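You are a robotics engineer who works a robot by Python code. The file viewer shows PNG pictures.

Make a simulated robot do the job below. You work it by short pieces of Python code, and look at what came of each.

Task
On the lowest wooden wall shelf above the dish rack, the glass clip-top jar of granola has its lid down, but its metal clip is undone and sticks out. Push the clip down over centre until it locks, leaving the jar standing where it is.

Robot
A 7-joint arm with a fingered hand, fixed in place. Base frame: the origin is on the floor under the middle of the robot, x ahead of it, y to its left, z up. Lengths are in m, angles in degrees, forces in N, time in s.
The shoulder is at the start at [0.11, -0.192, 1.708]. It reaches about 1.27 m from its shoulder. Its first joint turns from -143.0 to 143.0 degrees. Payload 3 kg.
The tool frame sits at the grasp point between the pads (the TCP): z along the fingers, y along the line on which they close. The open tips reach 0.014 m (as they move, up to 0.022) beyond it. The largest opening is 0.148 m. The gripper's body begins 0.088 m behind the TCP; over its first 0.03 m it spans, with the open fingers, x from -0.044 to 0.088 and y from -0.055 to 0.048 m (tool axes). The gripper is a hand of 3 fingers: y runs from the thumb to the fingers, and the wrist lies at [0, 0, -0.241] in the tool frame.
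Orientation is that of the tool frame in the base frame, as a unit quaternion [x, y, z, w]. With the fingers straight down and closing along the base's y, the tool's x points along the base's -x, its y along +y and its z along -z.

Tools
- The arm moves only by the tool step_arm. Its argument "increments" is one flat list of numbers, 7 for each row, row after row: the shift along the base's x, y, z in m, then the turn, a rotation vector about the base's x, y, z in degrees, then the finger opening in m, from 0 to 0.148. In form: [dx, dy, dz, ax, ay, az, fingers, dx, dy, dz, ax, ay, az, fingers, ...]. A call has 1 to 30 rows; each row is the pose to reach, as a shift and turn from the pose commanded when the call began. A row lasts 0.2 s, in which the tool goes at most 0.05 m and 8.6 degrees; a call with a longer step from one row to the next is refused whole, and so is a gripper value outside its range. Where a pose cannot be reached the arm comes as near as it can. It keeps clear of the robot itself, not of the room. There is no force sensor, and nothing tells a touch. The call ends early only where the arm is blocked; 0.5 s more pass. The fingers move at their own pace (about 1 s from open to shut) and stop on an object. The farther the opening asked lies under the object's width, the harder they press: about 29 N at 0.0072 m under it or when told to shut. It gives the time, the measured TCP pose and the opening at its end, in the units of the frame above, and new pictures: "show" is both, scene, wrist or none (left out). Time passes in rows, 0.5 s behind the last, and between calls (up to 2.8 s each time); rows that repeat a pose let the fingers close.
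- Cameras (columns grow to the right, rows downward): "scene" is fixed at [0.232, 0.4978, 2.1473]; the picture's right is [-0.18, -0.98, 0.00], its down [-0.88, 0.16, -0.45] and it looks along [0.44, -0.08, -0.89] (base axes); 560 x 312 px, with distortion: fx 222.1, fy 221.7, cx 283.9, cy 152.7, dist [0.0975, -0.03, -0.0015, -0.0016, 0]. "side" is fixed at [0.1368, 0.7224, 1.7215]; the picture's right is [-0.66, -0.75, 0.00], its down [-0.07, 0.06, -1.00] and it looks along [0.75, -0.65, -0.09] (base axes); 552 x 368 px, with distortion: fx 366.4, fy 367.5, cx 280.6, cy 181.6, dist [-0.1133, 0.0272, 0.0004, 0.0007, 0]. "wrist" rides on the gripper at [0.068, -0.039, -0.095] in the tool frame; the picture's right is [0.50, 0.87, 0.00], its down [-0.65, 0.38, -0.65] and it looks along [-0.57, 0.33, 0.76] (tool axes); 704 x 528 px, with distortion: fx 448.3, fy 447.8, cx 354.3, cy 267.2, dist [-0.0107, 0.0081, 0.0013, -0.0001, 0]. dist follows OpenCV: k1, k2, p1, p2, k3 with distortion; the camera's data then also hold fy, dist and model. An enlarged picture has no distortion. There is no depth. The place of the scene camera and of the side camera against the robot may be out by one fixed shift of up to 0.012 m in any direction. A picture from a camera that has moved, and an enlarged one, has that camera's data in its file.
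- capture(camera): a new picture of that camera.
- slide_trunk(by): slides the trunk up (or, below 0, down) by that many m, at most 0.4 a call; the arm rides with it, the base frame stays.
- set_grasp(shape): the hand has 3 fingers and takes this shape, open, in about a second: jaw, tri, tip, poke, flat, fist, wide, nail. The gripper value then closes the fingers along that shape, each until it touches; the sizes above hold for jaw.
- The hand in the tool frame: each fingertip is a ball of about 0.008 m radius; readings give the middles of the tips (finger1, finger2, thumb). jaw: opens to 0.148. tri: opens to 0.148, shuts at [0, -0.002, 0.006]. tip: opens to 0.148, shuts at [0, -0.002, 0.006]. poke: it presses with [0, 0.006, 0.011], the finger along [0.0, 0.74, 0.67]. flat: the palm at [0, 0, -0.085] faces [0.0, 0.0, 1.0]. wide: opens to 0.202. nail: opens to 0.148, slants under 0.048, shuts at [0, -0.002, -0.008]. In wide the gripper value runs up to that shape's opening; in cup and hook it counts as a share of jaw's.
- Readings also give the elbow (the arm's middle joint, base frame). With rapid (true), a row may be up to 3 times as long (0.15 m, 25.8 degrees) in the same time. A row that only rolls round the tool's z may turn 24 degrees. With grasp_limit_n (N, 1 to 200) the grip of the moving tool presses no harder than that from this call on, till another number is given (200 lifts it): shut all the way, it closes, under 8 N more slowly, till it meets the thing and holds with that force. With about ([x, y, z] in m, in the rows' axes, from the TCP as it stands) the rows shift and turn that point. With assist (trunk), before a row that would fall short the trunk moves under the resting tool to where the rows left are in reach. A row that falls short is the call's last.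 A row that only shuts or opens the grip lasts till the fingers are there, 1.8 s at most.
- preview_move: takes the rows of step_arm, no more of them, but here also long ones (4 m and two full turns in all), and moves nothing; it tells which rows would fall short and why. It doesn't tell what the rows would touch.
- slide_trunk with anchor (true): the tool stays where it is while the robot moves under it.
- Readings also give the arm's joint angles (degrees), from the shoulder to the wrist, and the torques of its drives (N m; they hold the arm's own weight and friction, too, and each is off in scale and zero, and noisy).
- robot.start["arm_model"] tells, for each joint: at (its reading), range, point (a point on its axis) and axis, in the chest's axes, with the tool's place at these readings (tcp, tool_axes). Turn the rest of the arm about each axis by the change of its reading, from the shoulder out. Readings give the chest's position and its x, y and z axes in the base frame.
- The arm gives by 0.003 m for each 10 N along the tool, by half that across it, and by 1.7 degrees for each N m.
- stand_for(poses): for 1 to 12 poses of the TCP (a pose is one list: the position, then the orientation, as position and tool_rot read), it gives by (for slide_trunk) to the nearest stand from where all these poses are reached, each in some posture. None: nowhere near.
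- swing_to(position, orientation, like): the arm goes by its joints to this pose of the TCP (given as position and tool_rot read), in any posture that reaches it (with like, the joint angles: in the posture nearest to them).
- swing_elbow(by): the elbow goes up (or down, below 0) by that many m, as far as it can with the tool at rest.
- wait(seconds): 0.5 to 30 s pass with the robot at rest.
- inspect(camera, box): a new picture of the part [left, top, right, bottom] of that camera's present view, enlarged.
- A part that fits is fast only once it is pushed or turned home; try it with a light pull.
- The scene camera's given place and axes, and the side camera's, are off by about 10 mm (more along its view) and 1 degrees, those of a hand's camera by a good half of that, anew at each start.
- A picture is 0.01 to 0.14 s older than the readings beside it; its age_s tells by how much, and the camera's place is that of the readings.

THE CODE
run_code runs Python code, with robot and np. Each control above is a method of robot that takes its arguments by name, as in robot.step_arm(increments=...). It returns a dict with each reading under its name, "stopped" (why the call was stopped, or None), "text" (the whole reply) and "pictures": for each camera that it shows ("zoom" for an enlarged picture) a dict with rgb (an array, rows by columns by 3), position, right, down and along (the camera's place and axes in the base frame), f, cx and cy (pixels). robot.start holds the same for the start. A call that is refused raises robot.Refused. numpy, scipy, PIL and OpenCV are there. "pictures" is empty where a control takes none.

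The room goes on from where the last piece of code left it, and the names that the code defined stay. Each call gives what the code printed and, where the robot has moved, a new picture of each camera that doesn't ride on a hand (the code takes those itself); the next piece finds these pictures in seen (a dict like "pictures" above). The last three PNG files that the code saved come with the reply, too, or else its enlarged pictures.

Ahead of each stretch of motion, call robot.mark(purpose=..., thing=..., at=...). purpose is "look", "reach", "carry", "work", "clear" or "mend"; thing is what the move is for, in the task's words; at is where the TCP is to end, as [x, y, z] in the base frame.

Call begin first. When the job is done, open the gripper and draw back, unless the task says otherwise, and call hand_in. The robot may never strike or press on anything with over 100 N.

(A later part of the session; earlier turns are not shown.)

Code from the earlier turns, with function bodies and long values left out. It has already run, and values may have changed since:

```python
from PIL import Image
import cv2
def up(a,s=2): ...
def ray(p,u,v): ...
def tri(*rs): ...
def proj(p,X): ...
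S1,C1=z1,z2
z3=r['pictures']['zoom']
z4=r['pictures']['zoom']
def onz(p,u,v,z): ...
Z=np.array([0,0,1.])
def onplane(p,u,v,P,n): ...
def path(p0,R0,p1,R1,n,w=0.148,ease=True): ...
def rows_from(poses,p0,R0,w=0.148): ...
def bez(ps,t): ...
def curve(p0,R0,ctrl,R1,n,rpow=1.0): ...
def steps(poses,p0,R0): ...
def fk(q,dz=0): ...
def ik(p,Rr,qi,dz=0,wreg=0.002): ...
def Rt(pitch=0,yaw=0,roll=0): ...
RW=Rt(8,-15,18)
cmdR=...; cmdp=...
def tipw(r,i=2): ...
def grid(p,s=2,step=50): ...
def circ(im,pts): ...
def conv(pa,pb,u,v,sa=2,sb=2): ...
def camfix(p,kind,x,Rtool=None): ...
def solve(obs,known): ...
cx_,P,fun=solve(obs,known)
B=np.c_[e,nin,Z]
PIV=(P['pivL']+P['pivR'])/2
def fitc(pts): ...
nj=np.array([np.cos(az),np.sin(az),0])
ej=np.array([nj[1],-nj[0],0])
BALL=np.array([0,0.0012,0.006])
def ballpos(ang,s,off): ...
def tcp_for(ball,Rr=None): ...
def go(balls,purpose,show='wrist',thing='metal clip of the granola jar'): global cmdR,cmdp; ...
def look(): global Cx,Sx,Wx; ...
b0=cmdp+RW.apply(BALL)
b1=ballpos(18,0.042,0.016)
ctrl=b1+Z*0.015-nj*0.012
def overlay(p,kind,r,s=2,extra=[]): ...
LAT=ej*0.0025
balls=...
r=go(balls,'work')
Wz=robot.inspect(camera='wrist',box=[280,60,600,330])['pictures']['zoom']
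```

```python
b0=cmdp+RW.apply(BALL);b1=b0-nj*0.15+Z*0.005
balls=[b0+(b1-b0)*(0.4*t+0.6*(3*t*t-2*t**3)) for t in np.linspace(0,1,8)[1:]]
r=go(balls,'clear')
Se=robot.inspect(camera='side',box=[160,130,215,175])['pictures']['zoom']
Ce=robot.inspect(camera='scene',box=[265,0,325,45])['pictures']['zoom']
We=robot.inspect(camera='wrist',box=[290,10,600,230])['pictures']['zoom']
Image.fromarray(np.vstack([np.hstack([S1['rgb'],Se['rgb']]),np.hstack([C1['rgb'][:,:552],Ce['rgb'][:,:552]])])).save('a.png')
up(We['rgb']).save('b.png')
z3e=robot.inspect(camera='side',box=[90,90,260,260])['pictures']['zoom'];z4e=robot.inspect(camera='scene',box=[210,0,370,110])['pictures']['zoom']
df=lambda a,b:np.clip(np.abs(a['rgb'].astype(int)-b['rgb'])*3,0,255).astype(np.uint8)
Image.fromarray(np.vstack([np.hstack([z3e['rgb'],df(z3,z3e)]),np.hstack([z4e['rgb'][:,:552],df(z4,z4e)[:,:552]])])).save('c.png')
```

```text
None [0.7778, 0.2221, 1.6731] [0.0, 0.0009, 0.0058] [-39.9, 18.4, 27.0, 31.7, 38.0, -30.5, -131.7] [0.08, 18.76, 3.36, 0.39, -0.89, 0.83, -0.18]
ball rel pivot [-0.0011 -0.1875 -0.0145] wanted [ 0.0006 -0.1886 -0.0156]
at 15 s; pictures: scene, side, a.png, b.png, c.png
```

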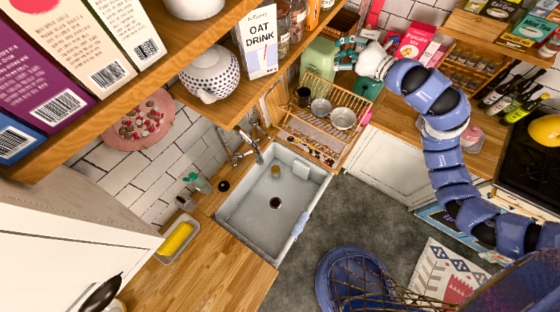

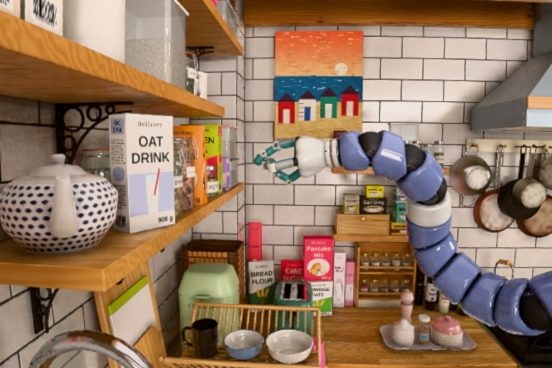

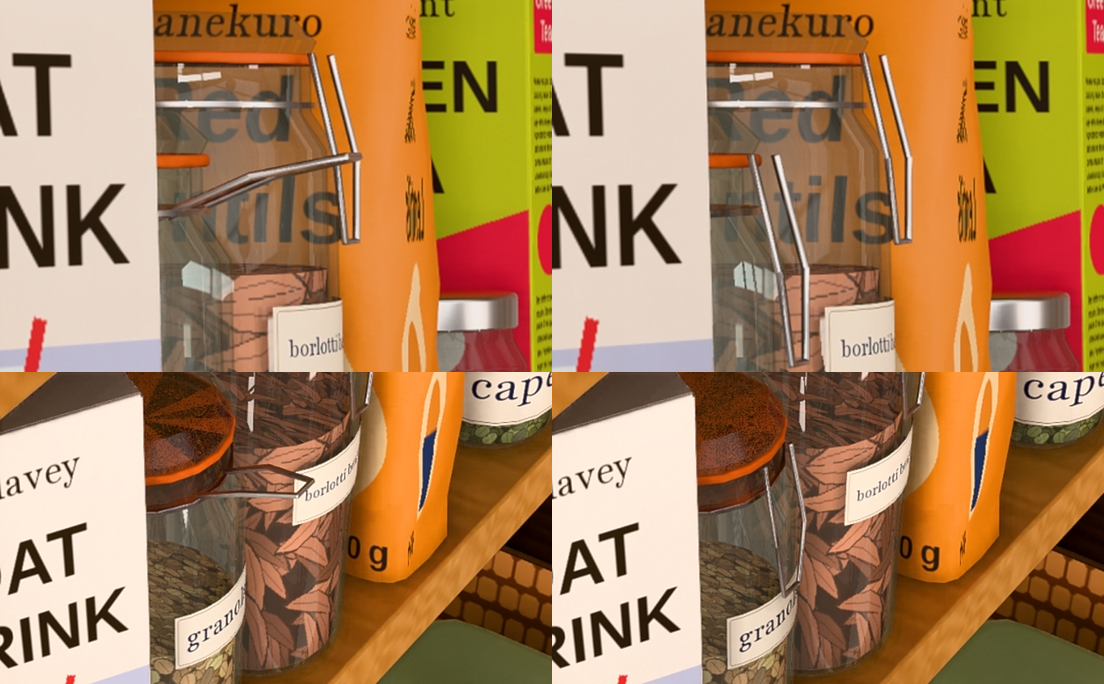

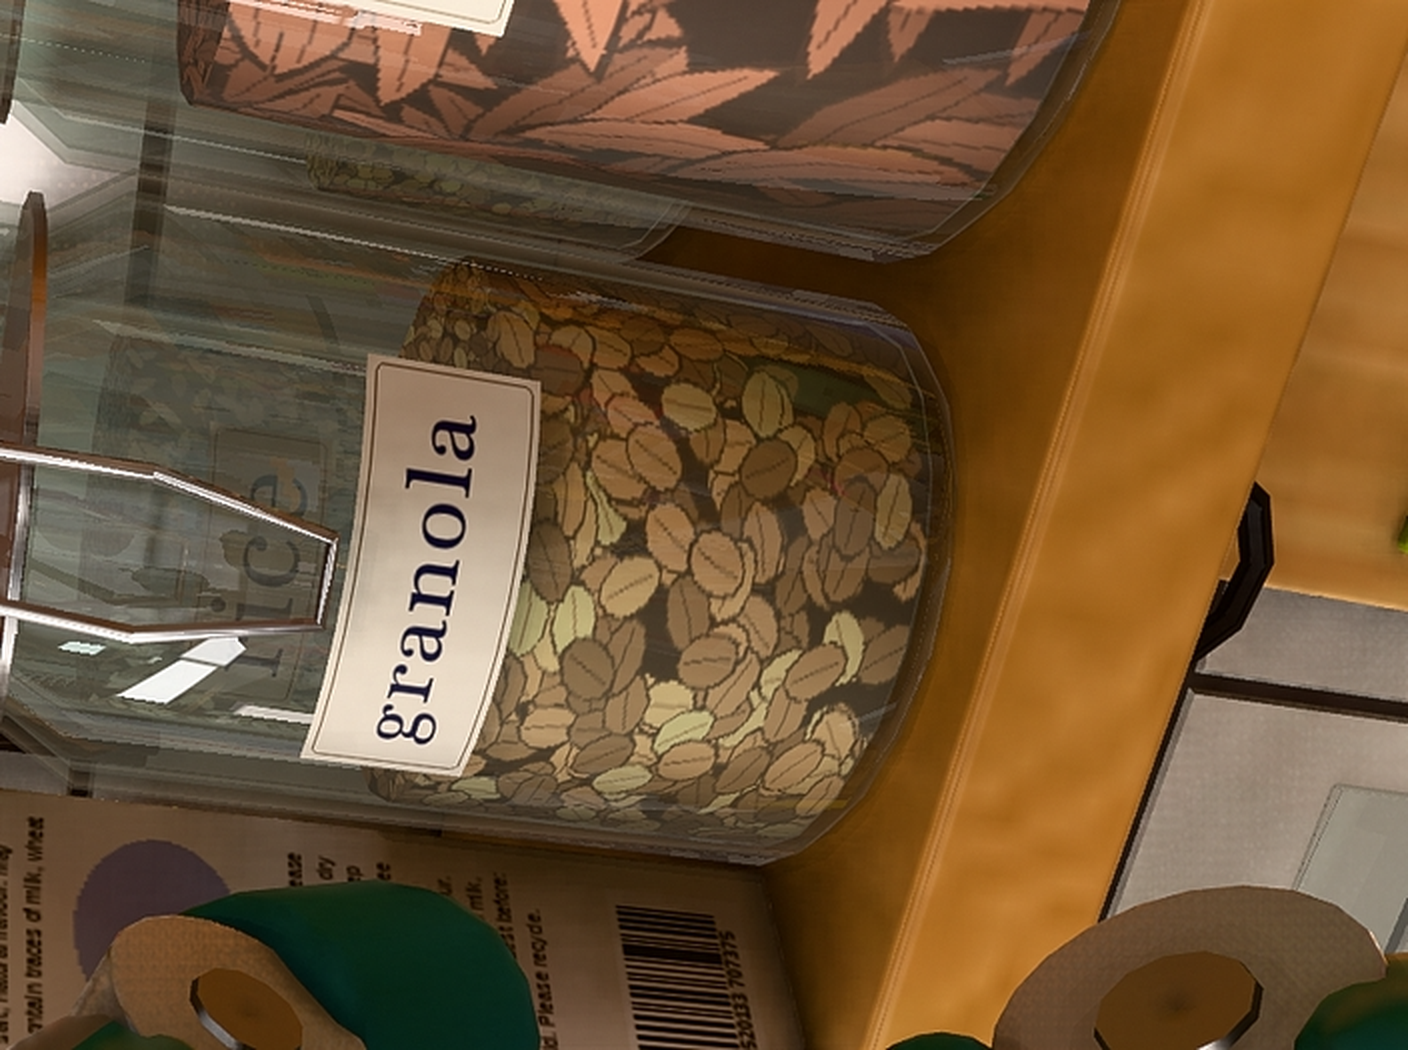

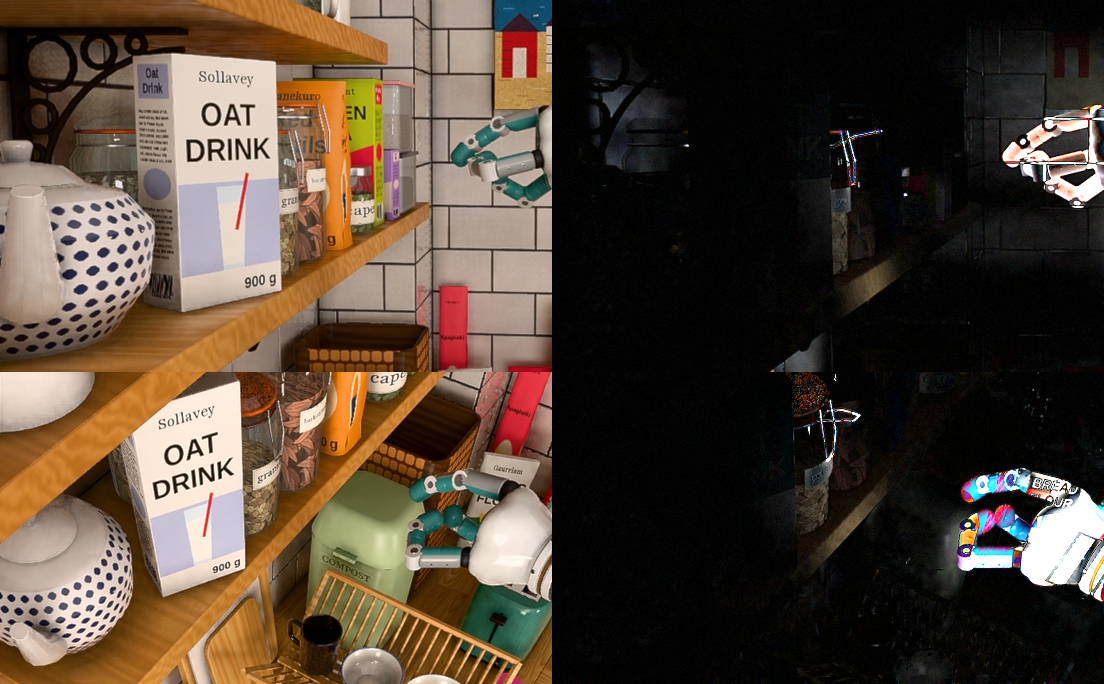

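```python
robot.mark(purpose='clear',thing='metal clip of the granola jar',at=[float(x) for x in cmdp])
r=robot.set_grasp(shape='jaw');print(r['stopped'],r['position'],r['width'])
up(robot.inspect(camera='side',box=[150,110,290,210])['pictures']['zoom']['rgb']).save('a.png')
```

```text
None [0.7778, 0.2219, 1.6734] 0.1455
at 16 s; pictures: scene, side, a.png
```

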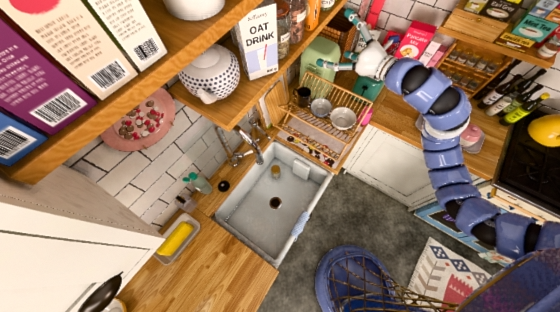

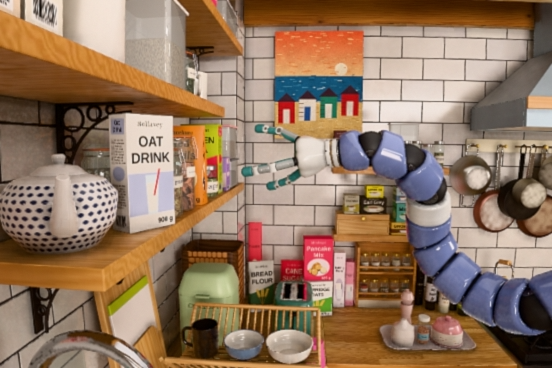

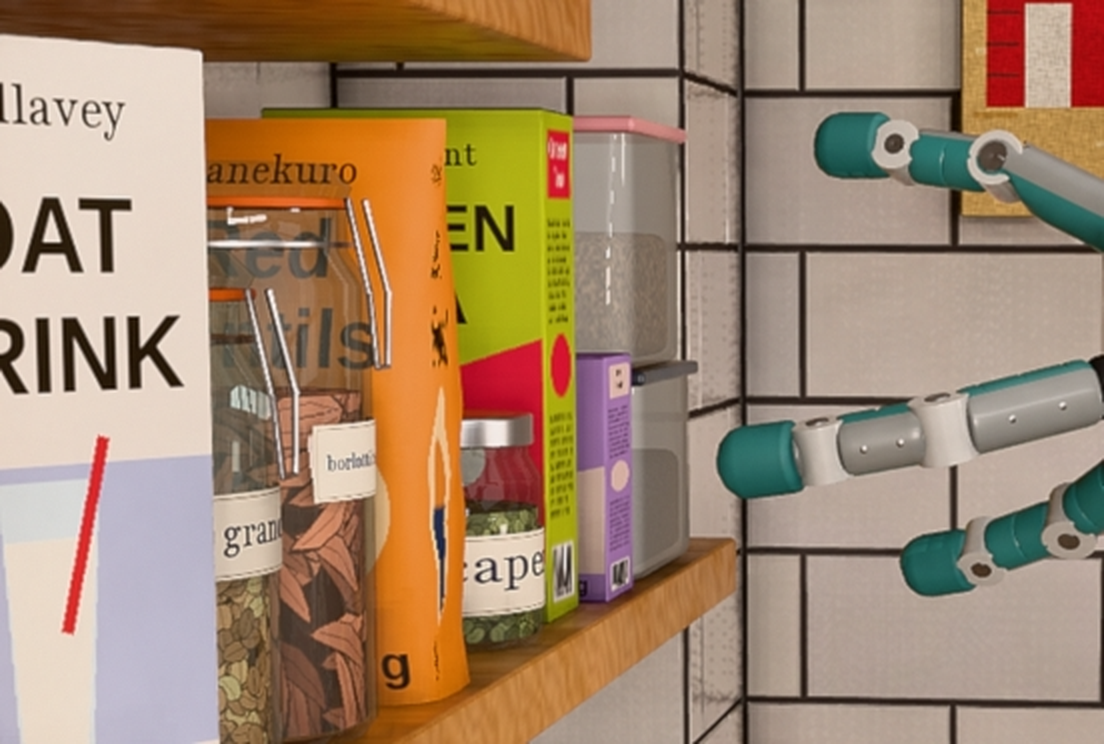

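Request:
hand_in()

```text
Handed in.
```

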